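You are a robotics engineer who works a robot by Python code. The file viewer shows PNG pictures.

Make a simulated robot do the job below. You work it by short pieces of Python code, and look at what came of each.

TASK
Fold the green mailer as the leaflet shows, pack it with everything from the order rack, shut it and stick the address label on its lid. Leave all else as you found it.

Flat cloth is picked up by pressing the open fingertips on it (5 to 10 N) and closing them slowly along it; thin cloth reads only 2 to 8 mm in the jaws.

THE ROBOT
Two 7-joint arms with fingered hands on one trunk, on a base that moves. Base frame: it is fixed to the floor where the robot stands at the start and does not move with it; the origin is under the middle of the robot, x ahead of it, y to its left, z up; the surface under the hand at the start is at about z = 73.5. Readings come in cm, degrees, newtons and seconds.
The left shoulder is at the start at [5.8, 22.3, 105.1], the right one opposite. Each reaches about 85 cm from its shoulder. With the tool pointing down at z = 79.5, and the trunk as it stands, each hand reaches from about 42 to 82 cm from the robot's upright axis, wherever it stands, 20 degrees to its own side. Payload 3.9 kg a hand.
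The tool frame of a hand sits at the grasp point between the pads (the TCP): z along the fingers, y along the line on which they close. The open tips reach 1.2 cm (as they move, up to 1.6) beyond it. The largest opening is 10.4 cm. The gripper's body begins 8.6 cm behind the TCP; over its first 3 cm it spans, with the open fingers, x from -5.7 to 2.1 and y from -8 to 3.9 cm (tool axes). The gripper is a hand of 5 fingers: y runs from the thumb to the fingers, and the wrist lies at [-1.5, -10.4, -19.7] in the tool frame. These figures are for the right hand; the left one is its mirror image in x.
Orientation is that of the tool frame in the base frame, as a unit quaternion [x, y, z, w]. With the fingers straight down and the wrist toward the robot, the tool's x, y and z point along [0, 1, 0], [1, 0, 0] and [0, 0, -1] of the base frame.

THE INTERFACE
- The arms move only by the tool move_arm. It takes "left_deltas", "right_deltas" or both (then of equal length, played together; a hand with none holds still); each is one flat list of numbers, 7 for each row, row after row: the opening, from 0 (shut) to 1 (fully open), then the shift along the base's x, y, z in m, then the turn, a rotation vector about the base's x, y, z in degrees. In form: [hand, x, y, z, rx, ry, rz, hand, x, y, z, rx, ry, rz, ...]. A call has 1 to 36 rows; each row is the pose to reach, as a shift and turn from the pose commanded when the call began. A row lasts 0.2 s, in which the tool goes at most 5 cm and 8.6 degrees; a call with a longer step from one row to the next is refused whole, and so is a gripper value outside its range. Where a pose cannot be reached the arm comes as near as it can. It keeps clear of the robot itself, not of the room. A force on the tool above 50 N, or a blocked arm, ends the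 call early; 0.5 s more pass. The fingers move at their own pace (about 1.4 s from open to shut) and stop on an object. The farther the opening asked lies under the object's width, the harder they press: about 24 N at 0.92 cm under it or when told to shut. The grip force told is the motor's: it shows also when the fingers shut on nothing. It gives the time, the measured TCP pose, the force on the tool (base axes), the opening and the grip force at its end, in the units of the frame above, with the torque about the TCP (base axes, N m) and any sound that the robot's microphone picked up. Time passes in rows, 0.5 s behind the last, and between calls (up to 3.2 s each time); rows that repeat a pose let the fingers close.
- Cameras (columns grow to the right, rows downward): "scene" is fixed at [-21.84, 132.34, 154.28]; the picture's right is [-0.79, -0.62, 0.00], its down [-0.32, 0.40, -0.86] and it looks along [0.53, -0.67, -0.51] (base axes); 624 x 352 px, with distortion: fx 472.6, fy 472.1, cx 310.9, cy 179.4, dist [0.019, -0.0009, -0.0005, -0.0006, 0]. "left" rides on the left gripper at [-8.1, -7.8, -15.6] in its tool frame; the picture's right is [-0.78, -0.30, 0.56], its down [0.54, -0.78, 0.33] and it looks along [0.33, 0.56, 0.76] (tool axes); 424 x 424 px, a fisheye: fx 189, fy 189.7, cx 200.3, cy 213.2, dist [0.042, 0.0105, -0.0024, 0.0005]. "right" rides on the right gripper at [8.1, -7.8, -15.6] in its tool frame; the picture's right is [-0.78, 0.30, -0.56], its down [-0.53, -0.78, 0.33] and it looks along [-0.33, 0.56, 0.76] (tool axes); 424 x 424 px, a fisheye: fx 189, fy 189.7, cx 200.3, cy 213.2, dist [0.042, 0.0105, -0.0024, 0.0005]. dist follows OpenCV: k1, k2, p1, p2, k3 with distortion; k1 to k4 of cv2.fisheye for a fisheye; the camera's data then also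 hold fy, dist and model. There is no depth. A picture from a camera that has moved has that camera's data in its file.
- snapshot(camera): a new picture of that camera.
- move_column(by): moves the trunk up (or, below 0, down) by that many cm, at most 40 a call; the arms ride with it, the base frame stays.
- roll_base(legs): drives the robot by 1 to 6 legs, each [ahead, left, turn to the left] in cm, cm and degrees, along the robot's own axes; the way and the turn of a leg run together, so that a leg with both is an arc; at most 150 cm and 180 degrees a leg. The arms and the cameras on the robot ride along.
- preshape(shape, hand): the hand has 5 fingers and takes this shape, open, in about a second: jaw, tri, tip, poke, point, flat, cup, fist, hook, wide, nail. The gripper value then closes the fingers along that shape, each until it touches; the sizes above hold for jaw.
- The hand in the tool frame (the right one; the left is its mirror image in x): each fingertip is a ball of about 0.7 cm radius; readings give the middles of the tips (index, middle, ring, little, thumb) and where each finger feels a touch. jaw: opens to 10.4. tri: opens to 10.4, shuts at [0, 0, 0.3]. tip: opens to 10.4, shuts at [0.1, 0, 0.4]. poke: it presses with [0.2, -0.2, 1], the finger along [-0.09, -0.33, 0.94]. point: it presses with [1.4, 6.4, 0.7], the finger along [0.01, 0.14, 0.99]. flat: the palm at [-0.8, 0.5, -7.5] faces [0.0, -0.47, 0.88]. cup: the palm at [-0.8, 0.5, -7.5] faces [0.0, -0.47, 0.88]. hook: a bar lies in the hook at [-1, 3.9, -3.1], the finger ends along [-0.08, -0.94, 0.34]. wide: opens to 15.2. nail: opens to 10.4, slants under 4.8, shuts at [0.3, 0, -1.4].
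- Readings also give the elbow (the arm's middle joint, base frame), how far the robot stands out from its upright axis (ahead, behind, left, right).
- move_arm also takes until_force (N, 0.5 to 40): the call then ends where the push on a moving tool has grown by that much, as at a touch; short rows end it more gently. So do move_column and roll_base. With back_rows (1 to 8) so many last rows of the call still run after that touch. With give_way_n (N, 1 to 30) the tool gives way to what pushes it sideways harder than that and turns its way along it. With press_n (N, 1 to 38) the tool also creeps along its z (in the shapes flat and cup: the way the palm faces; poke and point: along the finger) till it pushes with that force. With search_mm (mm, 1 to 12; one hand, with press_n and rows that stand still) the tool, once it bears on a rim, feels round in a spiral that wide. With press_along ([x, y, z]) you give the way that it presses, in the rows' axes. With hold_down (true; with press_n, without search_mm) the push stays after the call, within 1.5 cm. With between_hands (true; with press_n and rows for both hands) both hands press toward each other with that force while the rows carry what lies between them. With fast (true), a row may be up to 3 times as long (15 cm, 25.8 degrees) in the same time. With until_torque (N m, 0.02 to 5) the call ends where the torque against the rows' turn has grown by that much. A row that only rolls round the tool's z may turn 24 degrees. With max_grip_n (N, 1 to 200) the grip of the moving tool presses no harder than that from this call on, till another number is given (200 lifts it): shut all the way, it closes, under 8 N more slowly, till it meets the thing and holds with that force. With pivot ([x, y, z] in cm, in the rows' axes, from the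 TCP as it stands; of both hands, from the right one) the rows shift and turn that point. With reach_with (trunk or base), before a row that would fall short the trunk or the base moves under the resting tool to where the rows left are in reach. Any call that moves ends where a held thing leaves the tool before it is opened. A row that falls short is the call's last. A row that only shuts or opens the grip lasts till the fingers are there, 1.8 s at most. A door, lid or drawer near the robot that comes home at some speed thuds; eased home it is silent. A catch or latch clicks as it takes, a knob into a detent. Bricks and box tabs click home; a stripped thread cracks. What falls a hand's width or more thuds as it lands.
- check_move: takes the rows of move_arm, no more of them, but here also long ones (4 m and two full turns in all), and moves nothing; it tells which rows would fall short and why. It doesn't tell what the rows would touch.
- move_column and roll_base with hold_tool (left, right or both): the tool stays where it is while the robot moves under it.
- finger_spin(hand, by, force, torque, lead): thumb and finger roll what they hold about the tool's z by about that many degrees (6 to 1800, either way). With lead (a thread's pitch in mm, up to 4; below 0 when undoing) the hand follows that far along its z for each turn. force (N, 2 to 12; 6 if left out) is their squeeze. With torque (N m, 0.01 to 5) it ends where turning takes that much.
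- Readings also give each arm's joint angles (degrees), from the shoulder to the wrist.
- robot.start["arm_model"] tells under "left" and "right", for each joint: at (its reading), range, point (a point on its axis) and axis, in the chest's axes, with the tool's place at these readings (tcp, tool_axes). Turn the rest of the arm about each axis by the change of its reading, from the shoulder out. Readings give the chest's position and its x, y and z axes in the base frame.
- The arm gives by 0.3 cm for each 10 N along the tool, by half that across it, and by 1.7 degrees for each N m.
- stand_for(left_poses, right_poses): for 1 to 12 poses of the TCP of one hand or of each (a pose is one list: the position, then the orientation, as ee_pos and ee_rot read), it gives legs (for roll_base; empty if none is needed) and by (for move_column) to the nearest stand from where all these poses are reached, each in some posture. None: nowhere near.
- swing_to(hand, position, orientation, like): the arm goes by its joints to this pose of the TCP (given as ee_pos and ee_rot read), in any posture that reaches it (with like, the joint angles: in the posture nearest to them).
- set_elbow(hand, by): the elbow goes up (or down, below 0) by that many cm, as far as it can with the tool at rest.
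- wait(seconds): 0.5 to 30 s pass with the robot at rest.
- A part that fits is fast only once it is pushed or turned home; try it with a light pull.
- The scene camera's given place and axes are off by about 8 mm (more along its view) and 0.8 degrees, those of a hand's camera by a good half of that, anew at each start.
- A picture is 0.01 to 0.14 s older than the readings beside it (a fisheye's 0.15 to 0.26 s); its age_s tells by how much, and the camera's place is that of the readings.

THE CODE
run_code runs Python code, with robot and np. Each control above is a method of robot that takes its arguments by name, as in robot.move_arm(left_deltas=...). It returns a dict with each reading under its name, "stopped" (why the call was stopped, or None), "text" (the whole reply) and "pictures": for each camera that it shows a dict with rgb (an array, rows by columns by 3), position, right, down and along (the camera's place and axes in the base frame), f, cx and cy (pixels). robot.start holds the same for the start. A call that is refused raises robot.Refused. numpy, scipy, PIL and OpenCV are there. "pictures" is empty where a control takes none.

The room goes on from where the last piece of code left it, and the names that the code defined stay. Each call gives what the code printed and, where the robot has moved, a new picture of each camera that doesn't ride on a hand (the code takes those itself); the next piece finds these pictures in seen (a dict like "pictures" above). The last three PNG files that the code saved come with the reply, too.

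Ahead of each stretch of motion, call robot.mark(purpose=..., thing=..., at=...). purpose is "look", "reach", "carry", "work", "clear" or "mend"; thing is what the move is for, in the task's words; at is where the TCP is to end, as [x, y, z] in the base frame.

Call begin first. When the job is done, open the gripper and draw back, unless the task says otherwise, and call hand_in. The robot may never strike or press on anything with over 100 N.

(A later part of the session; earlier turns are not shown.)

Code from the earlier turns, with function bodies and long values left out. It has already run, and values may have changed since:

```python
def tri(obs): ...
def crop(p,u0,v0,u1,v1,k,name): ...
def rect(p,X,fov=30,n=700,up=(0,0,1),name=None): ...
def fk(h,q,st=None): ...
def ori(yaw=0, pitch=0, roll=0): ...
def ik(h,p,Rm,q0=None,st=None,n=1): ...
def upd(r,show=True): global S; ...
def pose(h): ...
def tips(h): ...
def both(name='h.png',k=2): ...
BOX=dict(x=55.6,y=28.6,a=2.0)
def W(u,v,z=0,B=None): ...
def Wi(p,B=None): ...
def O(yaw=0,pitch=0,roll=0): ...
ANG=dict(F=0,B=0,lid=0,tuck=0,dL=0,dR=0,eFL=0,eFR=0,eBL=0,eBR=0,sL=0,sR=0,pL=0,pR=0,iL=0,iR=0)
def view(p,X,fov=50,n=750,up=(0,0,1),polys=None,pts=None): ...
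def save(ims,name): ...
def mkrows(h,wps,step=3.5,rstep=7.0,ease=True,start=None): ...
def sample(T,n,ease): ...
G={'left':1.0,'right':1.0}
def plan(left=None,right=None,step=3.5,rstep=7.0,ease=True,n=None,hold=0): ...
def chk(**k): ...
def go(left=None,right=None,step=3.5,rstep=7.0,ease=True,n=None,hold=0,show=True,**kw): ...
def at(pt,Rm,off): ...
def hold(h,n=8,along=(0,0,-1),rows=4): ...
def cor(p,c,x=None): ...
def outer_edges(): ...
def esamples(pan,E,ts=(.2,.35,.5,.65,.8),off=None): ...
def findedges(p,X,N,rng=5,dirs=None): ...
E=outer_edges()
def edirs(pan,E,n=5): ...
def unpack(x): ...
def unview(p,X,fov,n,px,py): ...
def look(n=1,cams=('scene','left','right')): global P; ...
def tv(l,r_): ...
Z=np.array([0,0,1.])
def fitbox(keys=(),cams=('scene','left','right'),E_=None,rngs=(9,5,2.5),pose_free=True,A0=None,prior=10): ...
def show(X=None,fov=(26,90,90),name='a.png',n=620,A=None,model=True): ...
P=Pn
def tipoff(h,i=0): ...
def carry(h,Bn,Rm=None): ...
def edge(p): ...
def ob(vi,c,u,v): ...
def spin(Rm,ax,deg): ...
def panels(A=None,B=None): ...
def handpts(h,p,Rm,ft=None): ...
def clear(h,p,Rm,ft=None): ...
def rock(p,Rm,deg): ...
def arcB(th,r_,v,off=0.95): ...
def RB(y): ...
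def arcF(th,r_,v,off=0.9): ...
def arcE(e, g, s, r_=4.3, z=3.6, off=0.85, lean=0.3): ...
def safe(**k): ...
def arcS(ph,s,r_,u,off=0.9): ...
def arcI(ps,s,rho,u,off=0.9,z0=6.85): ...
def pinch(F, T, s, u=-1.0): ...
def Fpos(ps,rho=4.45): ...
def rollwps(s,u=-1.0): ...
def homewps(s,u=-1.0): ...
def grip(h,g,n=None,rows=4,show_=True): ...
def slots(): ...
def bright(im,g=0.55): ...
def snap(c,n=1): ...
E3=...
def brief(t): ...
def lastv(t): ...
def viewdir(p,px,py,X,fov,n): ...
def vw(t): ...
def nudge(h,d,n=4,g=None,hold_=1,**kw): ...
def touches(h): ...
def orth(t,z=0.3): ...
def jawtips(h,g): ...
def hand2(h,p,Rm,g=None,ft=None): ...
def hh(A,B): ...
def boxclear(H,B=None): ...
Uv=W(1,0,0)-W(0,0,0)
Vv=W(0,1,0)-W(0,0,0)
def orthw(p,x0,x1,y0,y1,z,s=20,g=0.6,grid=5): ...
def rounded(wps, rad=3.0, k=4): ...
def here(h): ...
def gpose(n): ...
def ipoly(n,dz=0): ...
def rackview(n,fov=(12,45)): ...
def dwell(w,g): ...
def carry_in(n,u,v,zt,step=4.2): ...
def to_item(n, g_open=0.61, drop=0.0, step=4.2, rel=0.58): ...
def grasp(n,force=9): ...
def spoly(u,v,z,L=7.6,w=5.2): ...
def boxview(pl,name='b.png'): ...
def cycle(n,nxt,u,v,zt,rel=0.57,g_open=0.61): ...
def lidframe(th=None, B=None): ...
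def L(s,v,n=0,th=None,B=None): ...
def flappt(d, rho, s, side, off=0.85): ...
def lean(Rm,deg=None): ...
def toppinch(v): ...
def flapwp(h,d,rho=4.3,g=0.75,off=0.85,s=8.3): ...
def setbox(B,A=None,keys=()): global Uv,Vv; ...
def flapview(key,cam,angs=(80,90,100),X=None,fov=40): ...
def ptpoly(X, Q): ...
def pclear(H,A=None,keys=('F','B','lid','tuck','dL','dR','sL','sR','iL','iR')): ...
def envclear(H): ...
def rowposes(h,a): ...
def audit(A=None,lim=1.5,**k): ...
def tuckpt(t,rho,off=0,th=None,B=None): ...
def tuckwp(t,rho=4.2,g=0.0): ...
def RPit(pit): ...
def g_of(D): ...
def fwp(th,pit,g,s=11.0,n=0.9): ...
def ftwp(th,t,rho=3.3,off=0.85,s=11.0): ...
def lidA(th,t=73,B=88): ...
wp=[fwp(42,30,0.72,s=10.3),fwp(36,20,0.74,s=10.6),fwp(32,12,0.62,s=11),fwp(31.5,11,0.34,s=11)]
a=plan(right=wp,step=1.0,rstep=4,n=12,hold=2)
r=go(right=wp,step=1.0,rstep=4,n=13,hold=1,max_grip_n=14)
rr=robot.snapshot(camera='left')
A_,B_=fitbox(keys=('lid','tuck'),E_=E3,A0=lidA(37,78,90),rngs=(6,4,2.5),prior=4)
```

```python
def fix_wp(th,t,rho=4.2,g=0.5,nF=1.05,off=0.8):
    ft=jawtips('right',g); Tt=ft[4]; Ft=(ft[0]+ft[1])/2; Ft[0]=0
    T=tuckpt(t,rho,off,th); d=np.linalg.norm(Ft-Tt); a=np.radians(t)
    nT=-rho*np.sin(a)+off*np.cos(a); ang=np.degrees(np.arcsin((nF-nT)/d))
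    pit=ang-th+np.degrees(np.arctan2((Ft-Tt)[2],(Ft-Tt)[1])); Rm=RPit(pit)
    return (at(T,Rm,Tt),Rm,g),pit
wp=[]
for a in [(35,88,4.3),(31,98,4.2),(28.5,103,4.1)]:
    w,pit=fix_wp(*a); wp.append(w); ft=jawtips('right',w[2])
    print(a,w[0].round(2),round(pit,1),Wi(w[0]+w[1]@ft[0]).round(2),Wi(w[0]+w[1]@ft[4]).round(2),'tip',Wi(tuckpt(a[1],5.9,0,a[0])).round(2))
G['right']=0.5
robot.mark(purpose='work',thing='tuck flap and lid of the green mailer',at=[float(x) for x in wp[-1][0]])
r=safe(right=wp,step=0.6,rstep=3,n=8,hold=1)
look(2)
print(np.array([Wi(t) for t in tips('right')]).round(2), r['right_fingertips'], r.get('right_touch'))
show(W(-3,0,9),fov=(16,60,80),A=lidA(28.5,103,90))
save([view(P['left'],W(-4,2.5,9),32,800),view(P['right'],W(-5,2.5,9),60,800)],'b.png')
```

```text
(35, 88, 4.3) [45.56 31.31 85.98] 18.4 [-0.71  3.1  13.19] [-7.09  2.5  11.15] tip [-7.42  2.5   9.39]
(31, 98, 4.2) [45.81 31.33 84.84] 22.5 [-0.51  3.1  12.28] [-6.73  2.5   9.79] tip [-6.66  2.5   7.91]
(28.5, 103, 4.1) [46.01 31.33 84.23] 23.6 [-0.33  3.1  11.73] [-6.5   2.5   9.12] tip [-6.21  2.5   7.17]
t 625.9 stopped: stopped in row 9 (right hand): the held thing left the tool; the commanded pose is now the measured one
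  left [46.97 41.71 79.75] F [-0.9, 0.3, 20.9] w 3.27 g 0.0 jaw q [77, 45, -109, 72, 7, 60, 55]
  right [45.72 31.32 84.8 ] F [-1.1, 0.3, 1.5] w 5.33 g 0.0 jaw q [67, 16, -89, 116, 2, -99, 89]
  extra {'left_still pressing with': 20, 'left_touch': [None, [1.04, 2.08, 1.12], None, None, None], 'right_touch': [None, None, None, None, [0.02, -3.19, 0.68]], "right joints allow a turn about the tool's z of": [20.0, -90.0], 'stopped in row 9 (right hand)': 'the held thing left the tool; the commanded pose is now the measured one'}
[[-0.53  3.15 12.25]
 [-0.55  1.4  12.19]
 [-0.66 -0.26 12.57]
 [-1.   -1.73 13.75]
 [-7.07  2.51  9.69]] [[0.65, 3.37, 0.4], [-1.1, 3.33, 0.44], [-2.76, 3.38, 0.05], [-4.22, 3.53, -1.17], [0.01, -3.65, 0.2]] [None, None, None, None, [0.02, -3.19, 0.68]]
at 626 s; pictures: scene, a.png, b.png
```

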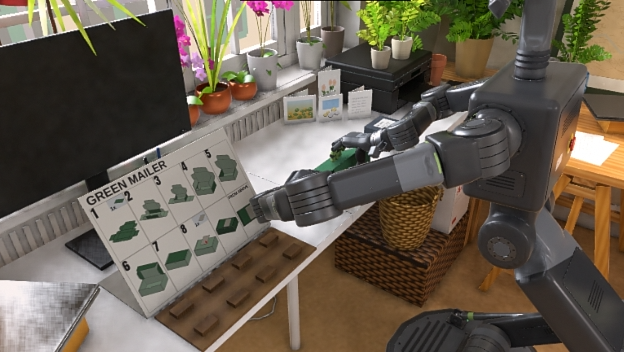

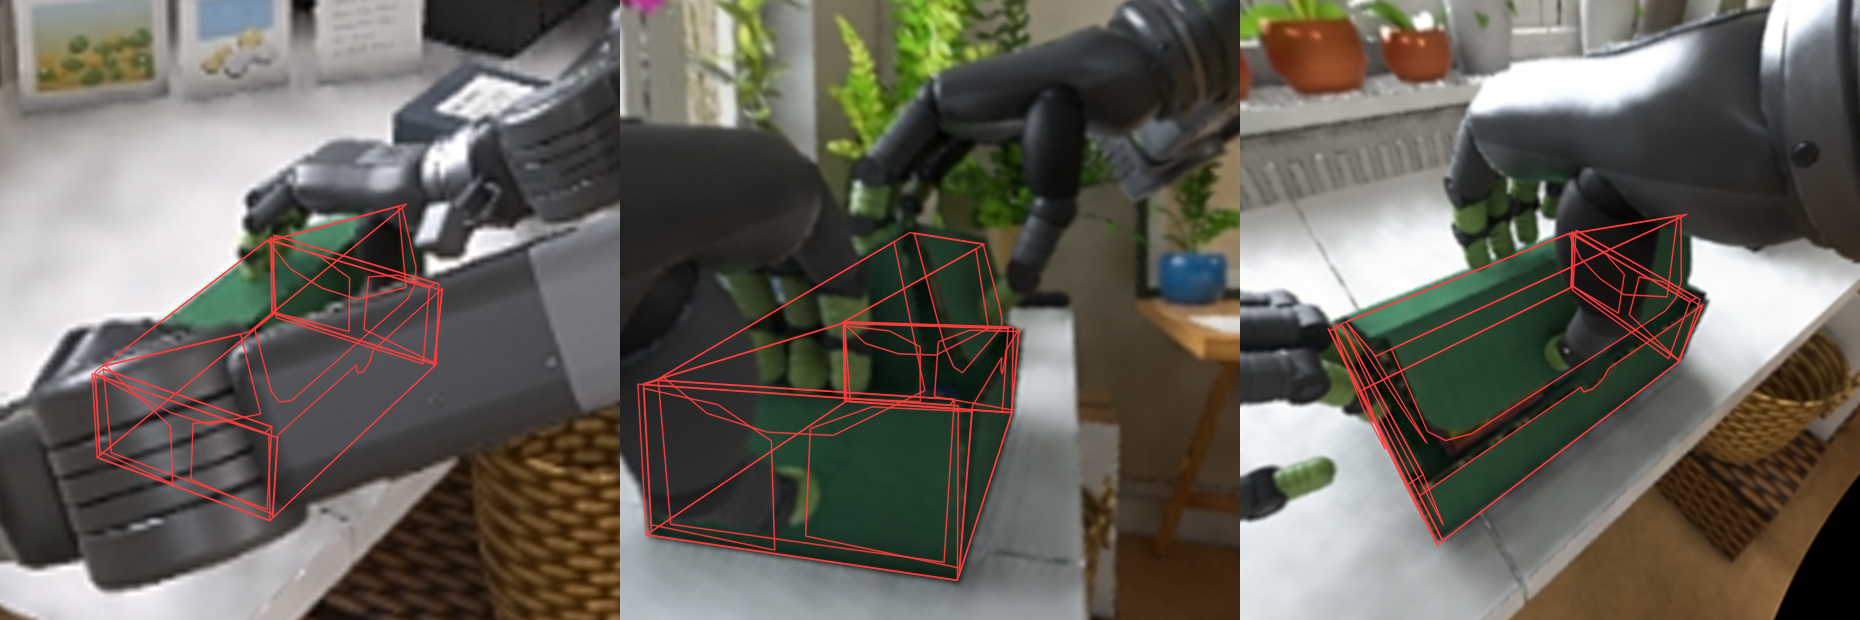

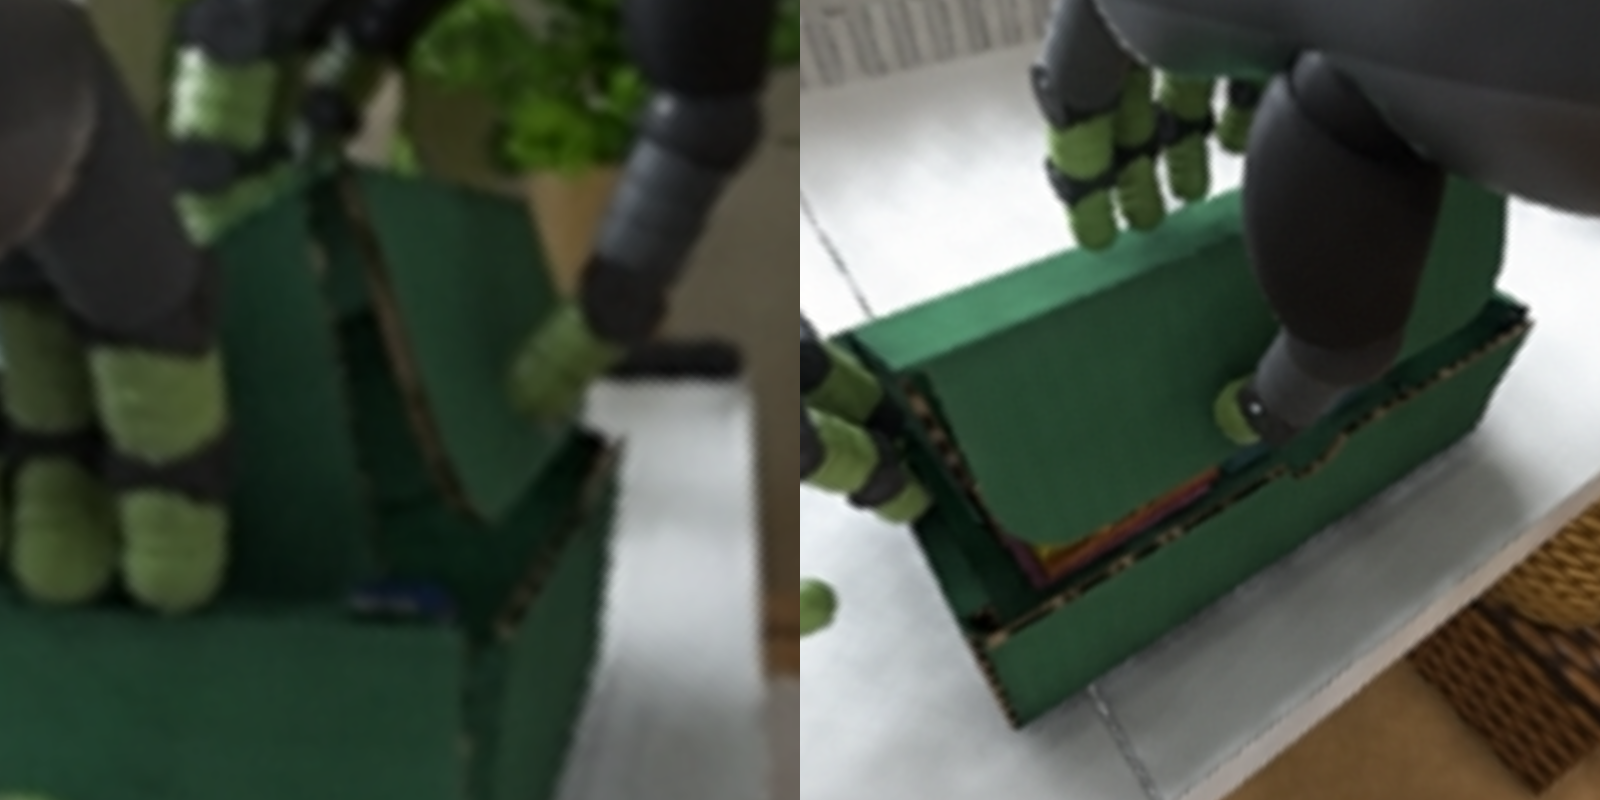

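```python
p0,R0,_=here('right')
wp=[(p0+np.array([0,0,-0.9]),RPit(21.5),0.5),(p0+np.array([-0.1,0,-1.8]),RPit(20.5),0.5),fwp(18.5,16,0.72,s=8.2,n=0.85),fwp(15,15,0.72,s=8.2,n=0.85)]
for w in wp:
    ft=jawtips('right',w[2]); print(w[0].round(2),round(w[2],2),Wi(w[0]+w[1]@ft[0]).round(2),Wi(w[0]+w[1]@ft[4]).round(2))
a=plan(right=wp,step=0.6,rstep=3,n=10,hold=0)
print(np.array(a['right_deltas']).reshape(-1,7).round(4))
robot.mark(purpose='work',thing='lid of the green mailer',at=[float(x) for x in wp[-1][0]])
r=safe(right=wp,step=0.6,rstep=3,n=10,until_force=10)
look(2)
print(np.array([Wi(t) for t in tips('right')]).round(2), r['right_fingertips'], r.get('right_touch'))
show(W(-3,0,7),fov=(16,60,80),A=lidA(15,98,90))
save([view(P['left'],W(-4,2.5,8),36,800),view(P['right'],W(-3,4,7),70,800)],'b.png')
```

```text
[45.72 31.32 83.9 ] 0.5 [-1.21  3.24 12.45] [-6.03  2.37  7.83]
[45.62 31.32 83.  ] 0.5 [-1.28  3.24 11.5 ] [-6.17  2.37  6.97]
[45.02 31.11 81.11] 0.72 [-0.85  3.1  10.12] [-7.86  2.14  4.54]
[44.79 31.1  80.71] 0.72 [-1.04  3.1   9.66] [-8.15  2.14  4.2 ]
[[  0.5    0.     0.    -0.     0.05  -2.12   0.25]
 [  0.5    0.     0.    -0.     0.14  -6.37   0.74]
 [  0.5    0.     0.    -0.     0.23 -10.61   1.23]
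 [  0.5    0.     0.    -0.01   0.33 -14.86   1.73]
 [  0.5    0.     0.    -0.01   0.42 -19.1    2.22]
 [  0.5   -0.     0.    -0.01   0.47 -21.08   2.5 ]
 [  0.54  -0.    -0.    -0.02   0.44 -19.77   2.51]
 [  0.63  -0.    -0.    -0.03   0.39 -17.84   2.51]
 [  0.72  -0.01  -0.    -0.04   0.35 -15.92   2.51]
 [  0.72  -0.01  -0.    -0.04   0.33 -15.     2.52]]
t 628.5 stopped: stopped in row 9 (right hand): the force on the tool changed by as much as was asked; the commanded pose now lies on the row's line, as far along as the tool got
  left [47.05 41.73 79.76] F [-0.8, 0.9, 20.9] w 3.28 g 0.0 jaw q [77, 45, -109, 72, 7, 60, 55]
  right [45.87 31.41 83.27] F [8.8, 1.0, 11.4] w 7.57 g 0.1 jaw q [64, 16, -102, 114, -23, -98, 97]
  extra {'left_still pressing with': 20, 'left_touch': [None, [0.93, 2.05, 1.22], None, None, None], 'right_touch': [None, None, None, None, [0.01, -4.62, 0.07]], "right joints allow a turn about the tool's z of": [70.0, -120.0], 'stopped in row 9 (right hand)': "the force on the tool changed by as much as was asked; the commanded pose now lies on the row's line, as far along as the tool got"}
[[ 0.01  3.3  12.46]
 [ 0.01  1.64 12.45]
 [-0.12 -0.1  12.8 ]
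 [-0.84 -1.54 13.75]
 [-6.41  2.45  6.91]] [[0.54, 4.54, 0.39], [-1.12, 4.47, 0.37], [-2.86, 4.54, -0.01], [-4.28, 4.57, -1.23], [0.01, -3.98, 0.32]] [None, None, None, None, [0.01, -4.62, 0.07]]
at 629 s; pictures: scene, a.png, b.png
```

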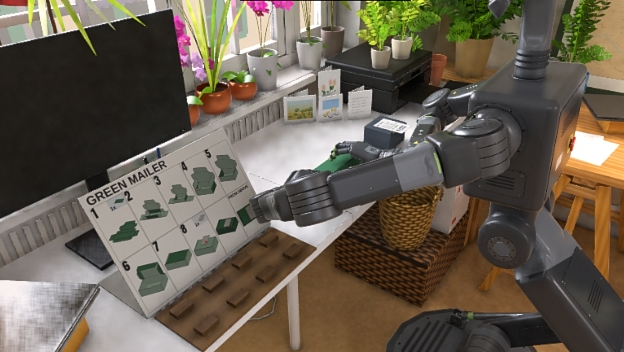

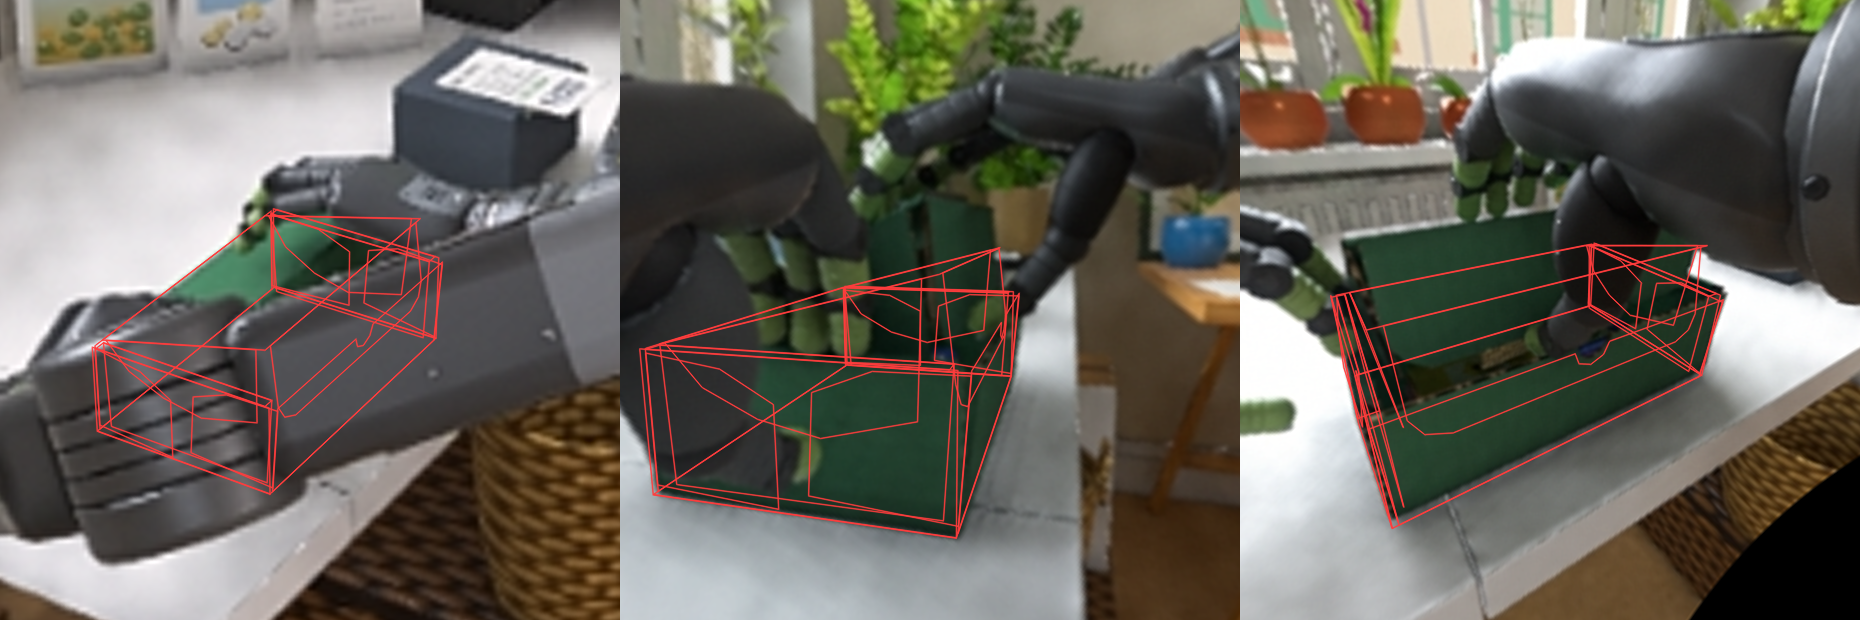

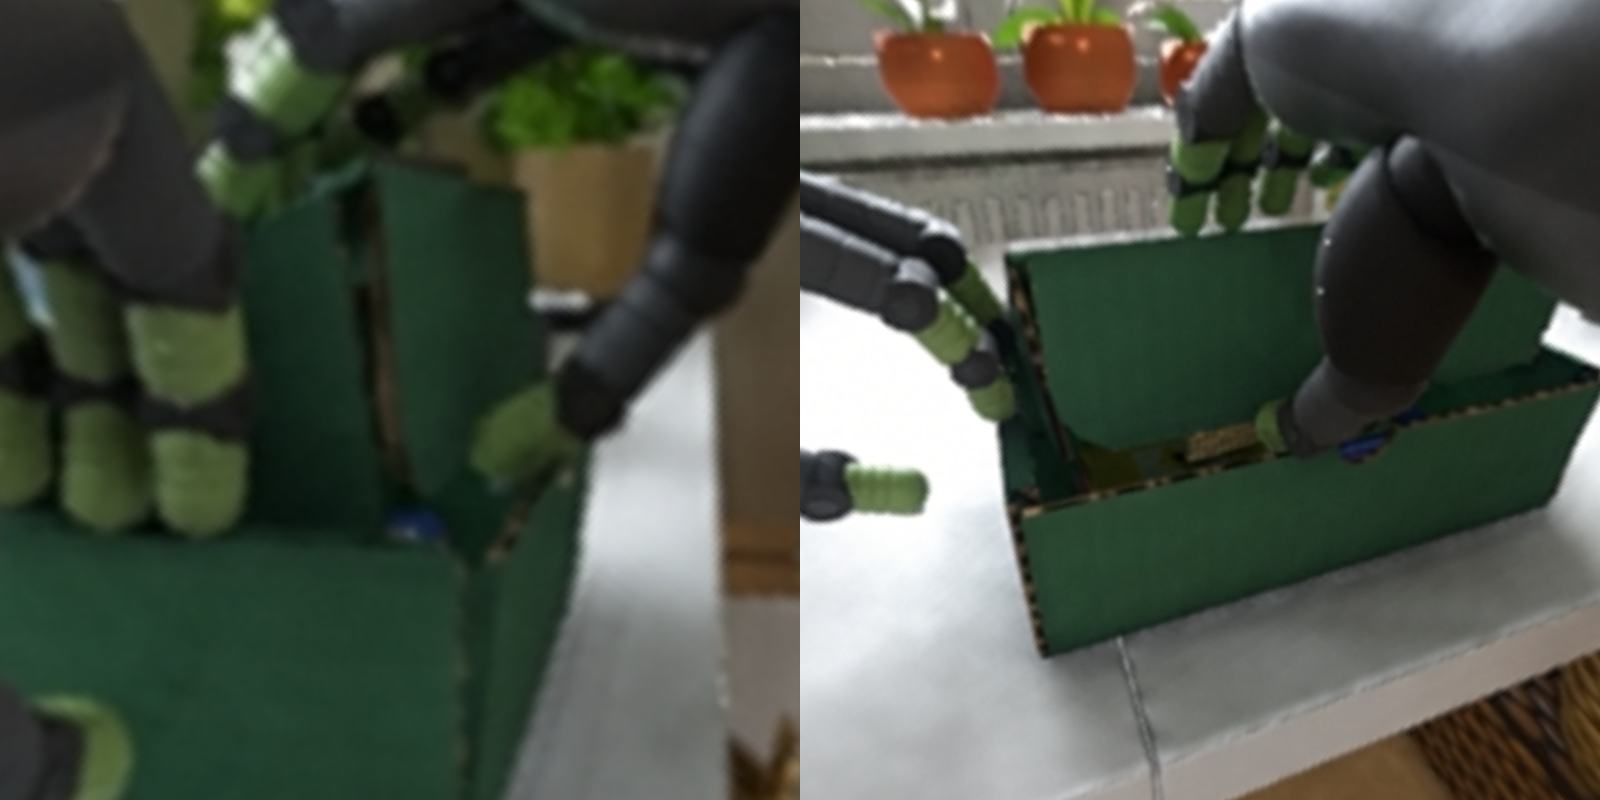

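```python
import types
used=set()
for k,f in list(globals().items()):
    if isinstance(f,types.FunctionType) and f.__globals__ is globals():
        def names(c):
            s=set(c.co_names)
            for x in c.co_consts:
                if isinstance(x,types.CodeType): s|=names(x)
            return s
        used|={n for n in names(f.__code__) if n in globals() and not callable(globals()[n]) and not isinstance(globals()[n],types.ModuleType)}
print(sorted(used))
```

```text
['AK', 'AM', 'ANG', 'BOX', 'CAL', 'DONE', 'DU', 'DV', 'E', 'FT', 'G', 'HEARD', 'HI', 'HW', 'ITEM', 'LD', 'LEAF', 'LOG', 'LW', 'OBST', 'P', 'R0', 'RK', 'S', 'SP', 'TK', 'TU', 'TV', 'TZ', 'Uv', 'VIEWS', 'VR', 'Vv', 'X', 'Xc', 'YW', 'Z', 'keys', 'kidx', 'obs', 'r', 'r_', 'robot', 'x']
at 629 s; pictures: none, as the robot has not moved
```

```python
R0=np.array([[0,1,0],[1,0,0],[0,0,-1.]])
def pitch_of(h='right'):
    Rm=here(h)[1]; return np.degrees(np.arctan2(Rm[:,1]@Z,Rm[:,1]@Uv)), np.degrees(np.arctan2(Rm[:,1]@Vv,Rm[:,1]@Uv))
print(pitch_of(), RPit(20).round(3))
look(3)
def zoomtrio(A,Xc_=None):
    Xc_=W(-5,2.5,8.5) if Xc_ is None else Xc_
    save([view(P['left'],Xc_,30,800,polys=panels(A)),view(P['right'],Xc_,75,800,polys=panels(A))],'a.png')
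A_,B_=fitbox(keys=('lid','tuck'),E_=E3,A0=lidA(29,114,90),rngs=(5,3,2.5),prior=4)
print('theta',180-A_['B']-A_['lid'])
zoomtrio(A_)
save([bright(view(P['left'],W(-6,2.5,7.5),14,800)),bright(view(P['right'],W(-6,2.5,7.2),24,800))],'b.png')
```

```text
(np.float64(41.261078818612134), np.float64(2.887381783007565)) [[-0.04  0.94  0.34]
 [ 1.    0.04  0.01]
 [-0.    0.34 -0.94]]
fit [ 49.33  28.96   1.02  61.91 114.03] [('left', 9), ('right', 2)] rms 0.43
theta 28.089925446055787
at 629 s; pictures: a.png, b.png
```

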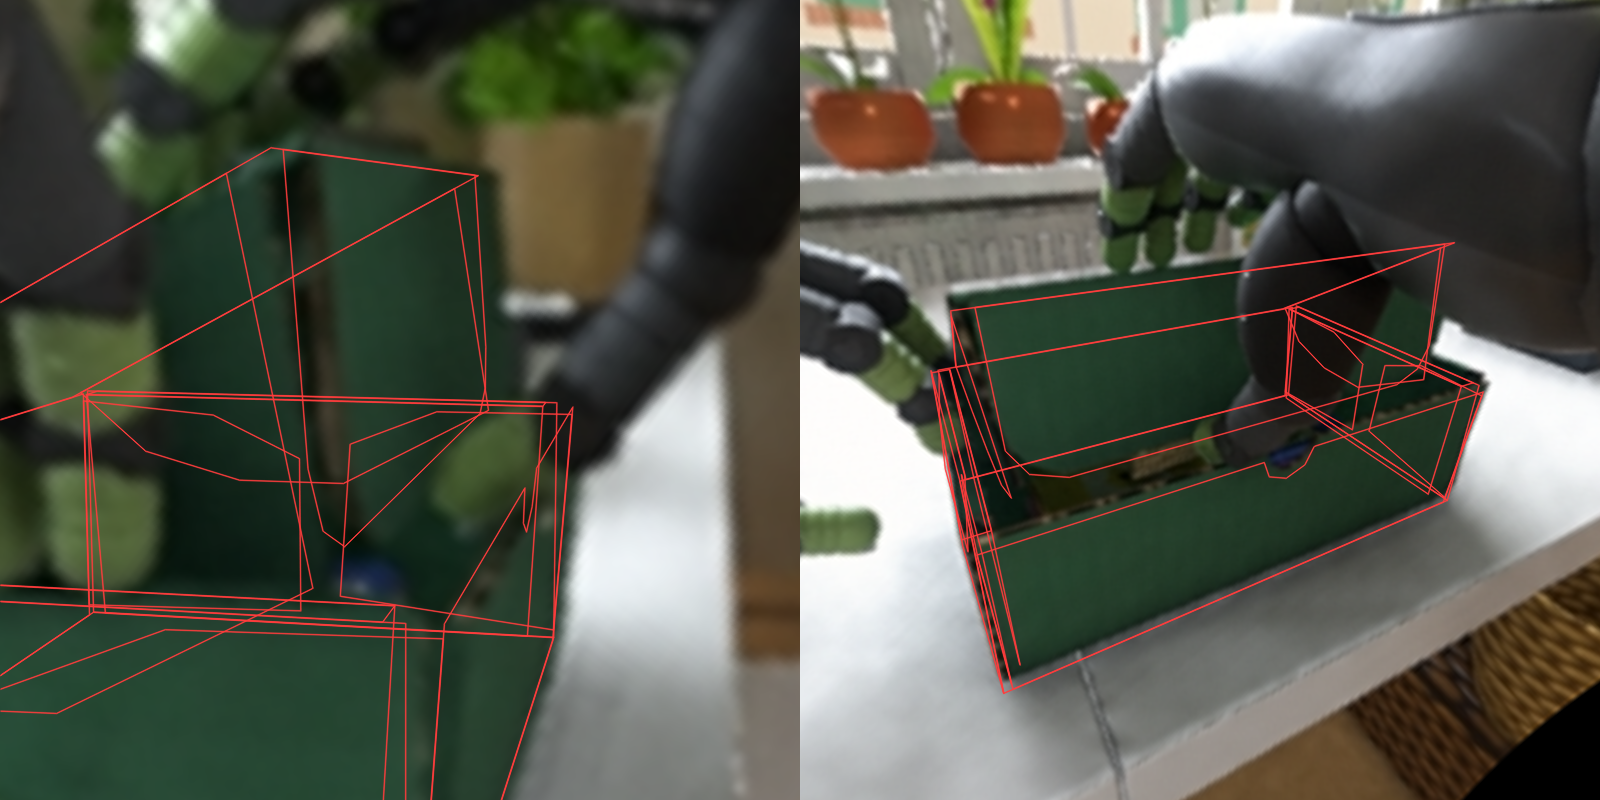

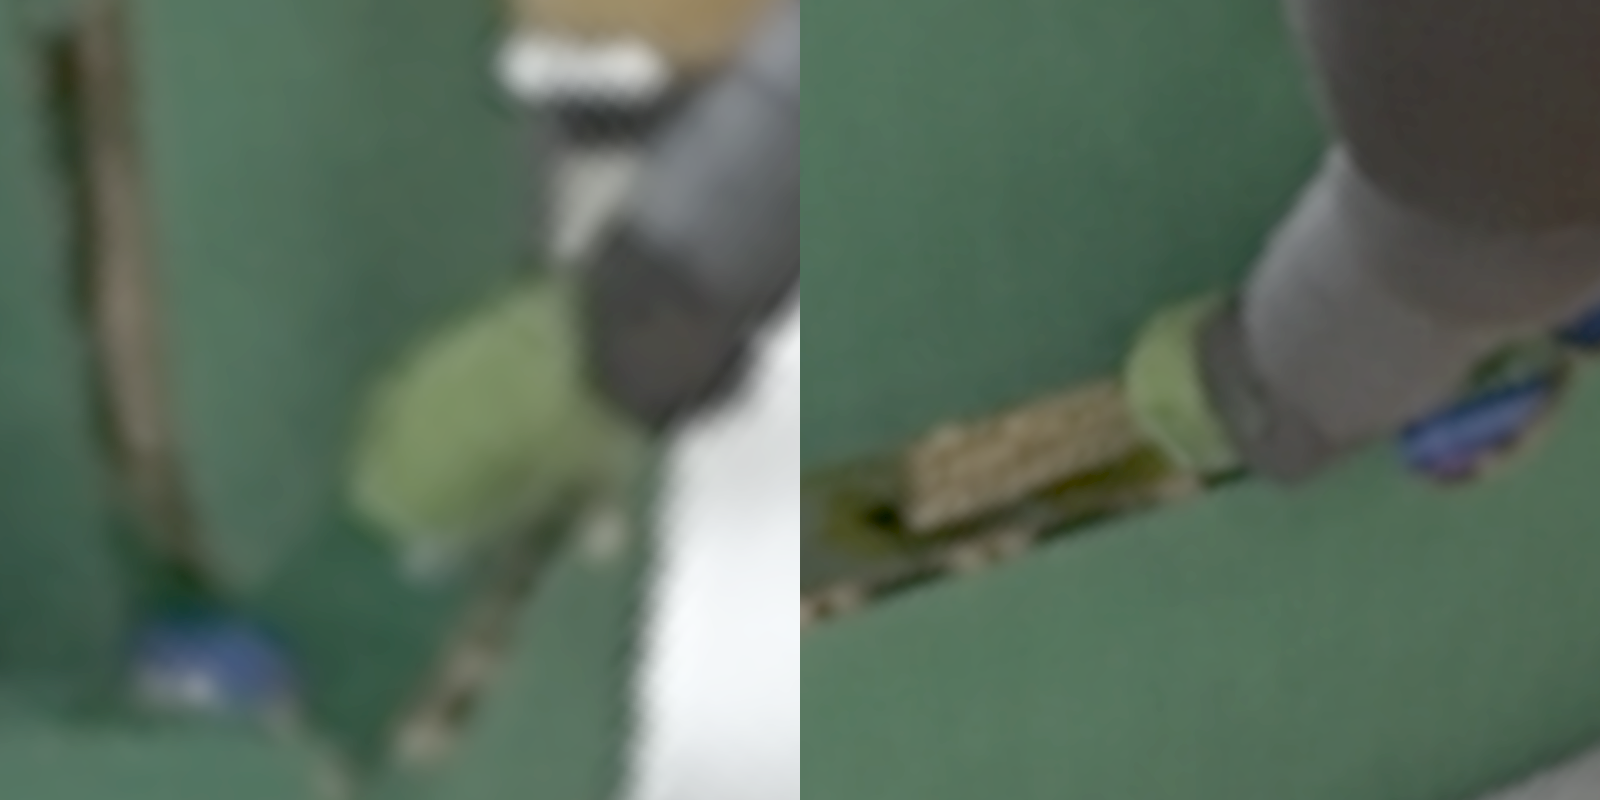

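```python
def twp(u,z,pit,g=0.72,v=2.5,comp=(0.15,0,0.2)):
    Rm=RPit(pit); return (at(W(u,v,z),Rm,jawtips('right',g)[4])+np.array(comp),Rm,g)
G['right']=0.72
wp=[twp(-6.45,7.15,36),twp(-6.4,7.4,27),twp(-6.45,7.55,17),twp(-6.7,7.75,9)]
print(Wi(here('right')[0]).round(2))
for w in wp:
    ft=jawtips('right',w[2]); print(Wi(w[0]).round(2),round(w[2],2),Wi(w[0]+w[1]@ft[0]).round(2),Wi(w[0]+w[1]@ft[4]).round(2),ik('right',w[0],w[1])[0].round(0))
a=plan(right=wp,step=0.6,rstep=4,n=10,hold=0)
print(np.array(a['right_deltas']).reshape(-1,7).round(4))
print(robot.check_move(**a)['text'][:60])
```

```text
[-3.64  2.58  9.77]
[-2.78  2.49 10.24] 0.72 [ 1.02  3.09 12.57] [-6.3   2.49  7.35] [ 65.  16. -98. 113. -15. -98.  95.]
[-2.32  2.49  9.9 ] 0.72 [ 1.79  3.09 11.61] [-6.25  2.49  7.6 ] [ 66.  16. -92. 112.  -3. -96.  92.]
[-2.03  2.49  9.34] 0.72 [ 2.32  3.09 10.3 ] [-6.3   2.49  7.75] [ 67.  16. -87. 110.   9. -94.  87.]
[-2.1   2.49  8.93] 0.72 [2.34 3.09 9.28] [-6.55  2.49  7.95] [ 67.  16. -82. 107.  19. -93.  83.]
[[ 0.72  0.   -0.    0.    0.08  1.5  -0.68]
 [ 0.72  0.01 -0.    0.    0.24  4.51 -2.03]
 [ 0.72  0.01 -0.    0.    0.1   8.04 -2.38]
 [ 0.72  0.01 -0.    0.   -0.14 11.76 -2.4 ]
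 [ 0.72  0.01 -0.    0.   -0.38 15.48 -2.41]
 [ 0.72  0.01 -0.   -0.   -0.62 19.19 -2.42]
 [ 0.72  0.02 -0.   -0.   -0.87 22.91 -2.44]
 [ 0.72  0.02 -0.   -0.01 -1.11 26.63 -2.44]
 [ 0.72  0.02 -0.   -0.01 -1.35 30.34 -2.45]
 [ 0.72  0.02 -0.   -0.01 -1.48 32.2  -2.46]]
every row is in reach
right fingertips at the last pose, as
at 629 s; pictures: scene
```

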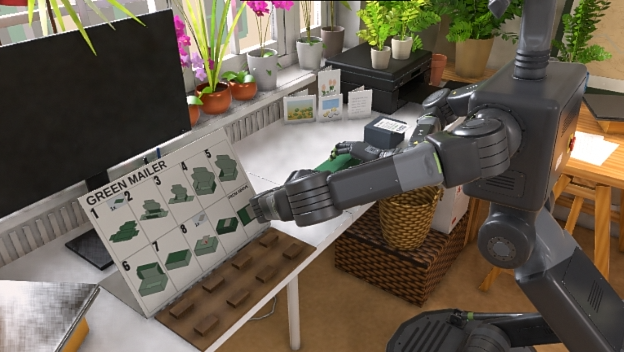

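```python
robot.mark(purpose='mend',thing='tuck flap and lid of the green mailer',at=[float(x) for x in wp[-1][0]])
r=safe(right=wp,step=0.6,rstep=4,n=10,until_force=16)
look(2)
print(np.array([Wi(t) for t in tips('right')]).round(2), r['right_fingertips'], r.get('right_touch'))
zoomtrio(lidA(20,104,90))
save([bright(view(P['left'],W(-5,2.5,7.5),24,800)),bright(view(P['right'],W(-6,2.5,7.2),60,800))],'b.png')
```

```text
t 631.0 stopped: None
  left [47.05 41.6  79.67] F [-1.0, 0.2, 19.3] w 3.28 g 0.1 jaw q [77, 45, -109, 72, 7, 60, 55]
  right [46.96 31.43 82.31] F [-3.3, -0.1, 6.6] w 7.41 g 2.0 jaw q [68, 16, -83, 108, 18, -93, 84]
  extra {'left_still pressing with': 20, 'left_touch': [None, [0.94, 2.08, 1.19], None, None, None], 'right_touch': [[0.57, 3.83, 0.9], [-0.83, 4.32, 1.22], None, None, [0.02, -4.07, 0.35]], "right joints allow a turn about the tool's z of": [90.0, -240.0]}
[[ 1.62  3.08  9.04]
 [ 1.72  1.48  9.11]
 [ 1.4  -0.28  9.32]
 [ 0.9  -1.54 10.5 ]
 [-6.98  2.57  7.76]] [[0.53, 4.15, 0.44], [-1.07, 4.26, 0.38], [-2.83, 3.98, 0.12], [-4.08, 3.68, -1.13], [0.01, -4.54, 0.33]] [[0.57, 3.83, 0.9], [-0.83, 4.32, 1.22], None, None, [0.02, -4.07, 0.35]]
at 632 s; pictures: scene, a.png, b.png
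```

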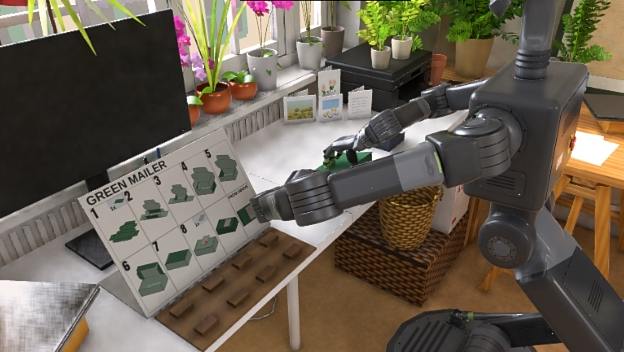

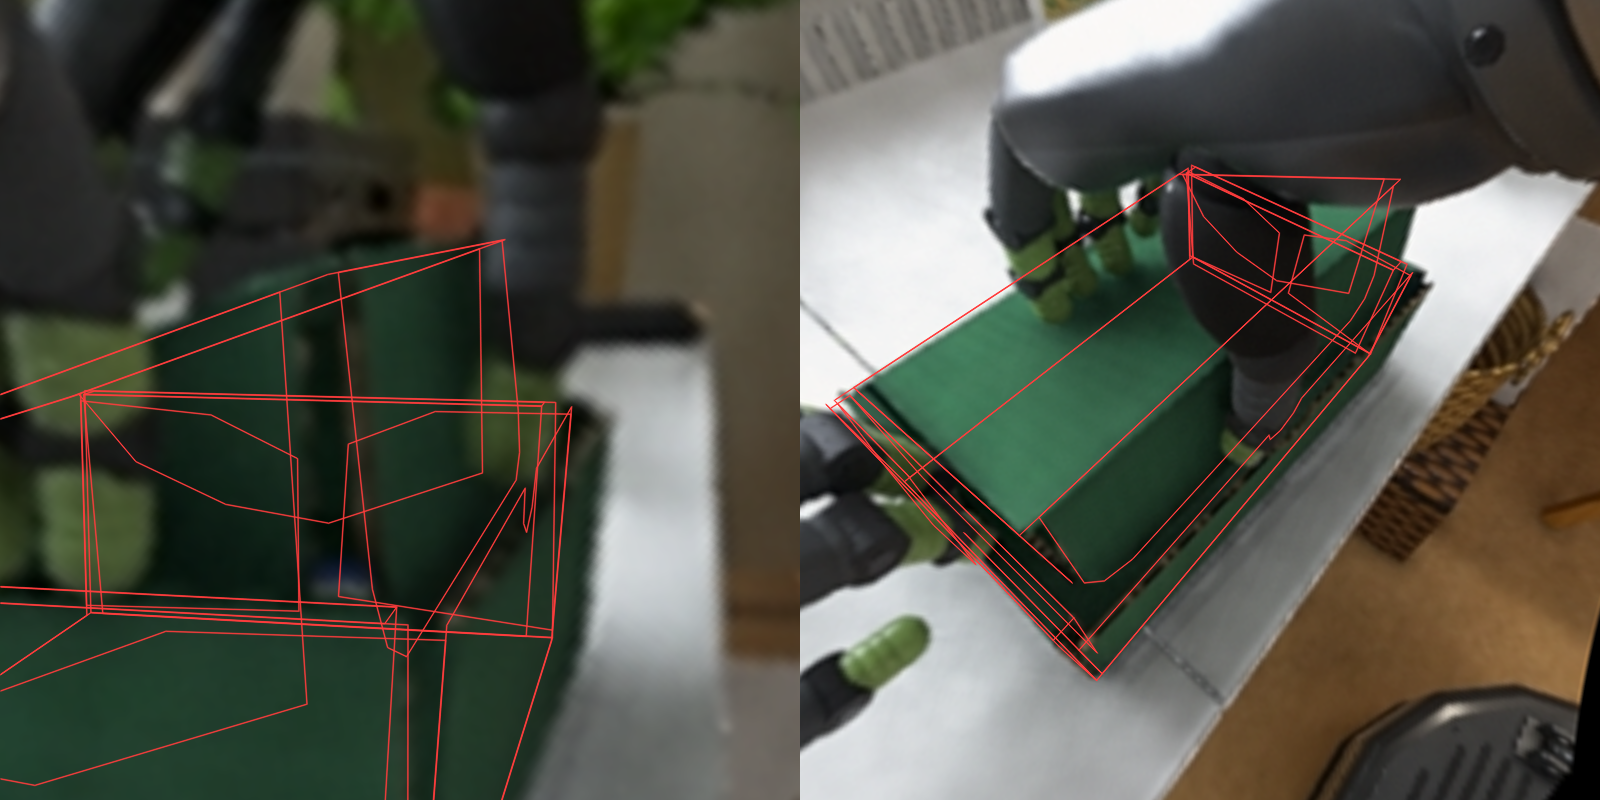

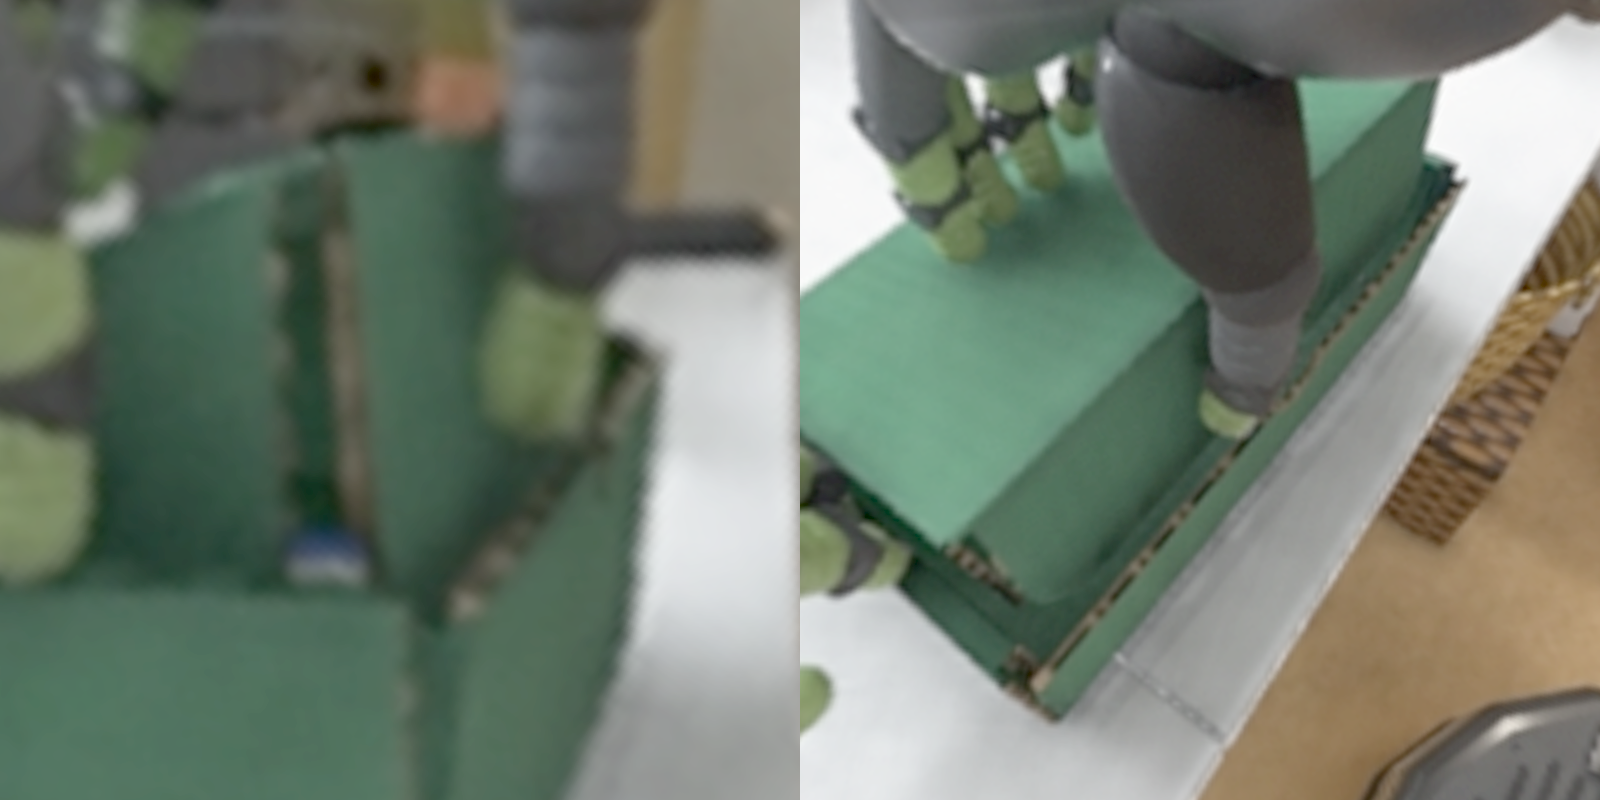

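```python
print(E)
A_,B_=fitbox(keys=('lid','tuck'),E_=E3+[('F',1),('F',2),('F',3),('sL',2)],A0=lidA(20,108,90),rngs=(8,5,2.5),prior=3)
print('theta',180-A_['B']-A_['lid'])
save([view(P[c],W(-2,0,6),f,620,polys=panels(A_,B_)) for c,f in zip(('scene','left','right'),(14,60,85))],'a.png')
print(np.array([Wi(t) for t in tips('left')]).round(2))
```

```text
[('F', 2), ('F', 7), ('tuck', 1), ('tuck', 4), ('tuck', 7), ('dL', 1), ('dL', 2), ('dL', 3), ('dL', 4), ('iL', 1), ('iL', 2), ('iL', 3), ('eFL', 1), ('eFL', 2), ('eFL', 3), ('eBL', 1), ('eBL', 2), ('eBL', 3), ('dR', 1), ('dR', 2), ('dR', 3), ('dR', 4), ('iR', 1), ('iR', 2), ('iR', 3), ('eFR', 1), ('eFR', 2), ('eFR', 3), ('eBR', 1), ('eBR', 2), ('eBR', 3)]
fit [ 47.95  28.81   1.09  68.89 117.18] [('scene', 7), ('left', 5), ('right', 8)] rms 0.92
theta 21.10837898238745
[[-2.62 10.79  7.44]
 [-0.91 10.78  7.5 ]
 [ 0.64 10.96  7.84]
 [ 2.27 11.72  8.92]
 [-1.95 14.3   4.42]]
at 632 s; pictures: a.png
```

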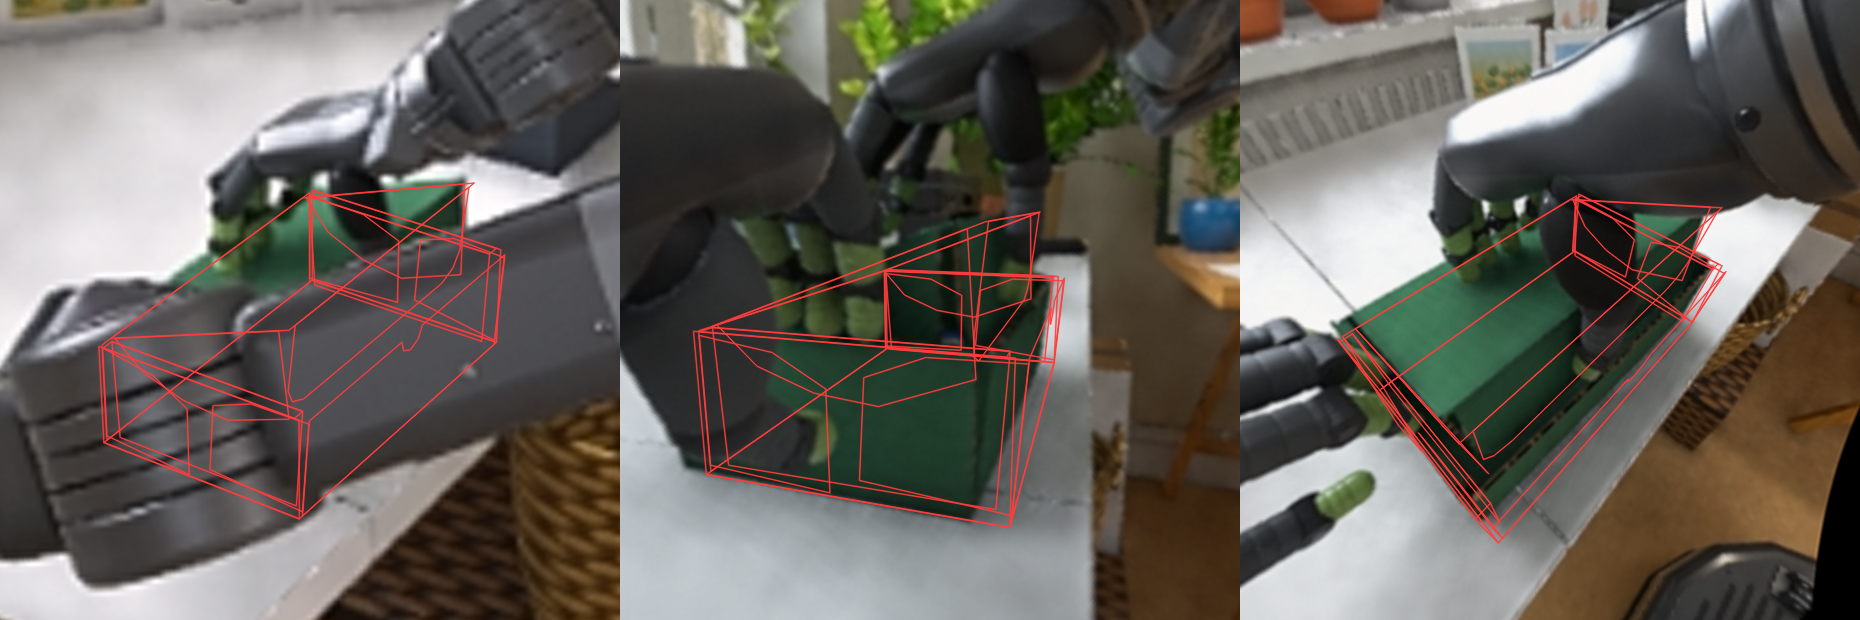

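```python
Bt=dict(BOX,x=49.15,y=28.97,a=0.2)
At=lidA(21,111,88)
save([view(P[c],W(-2,0,6),f,620,polys=panels(At,Bt)) for c,f in zip(('scene','left','right'),(14,60,85))],'a.png')
```

```text
at 632 s; pictures: a.png
```

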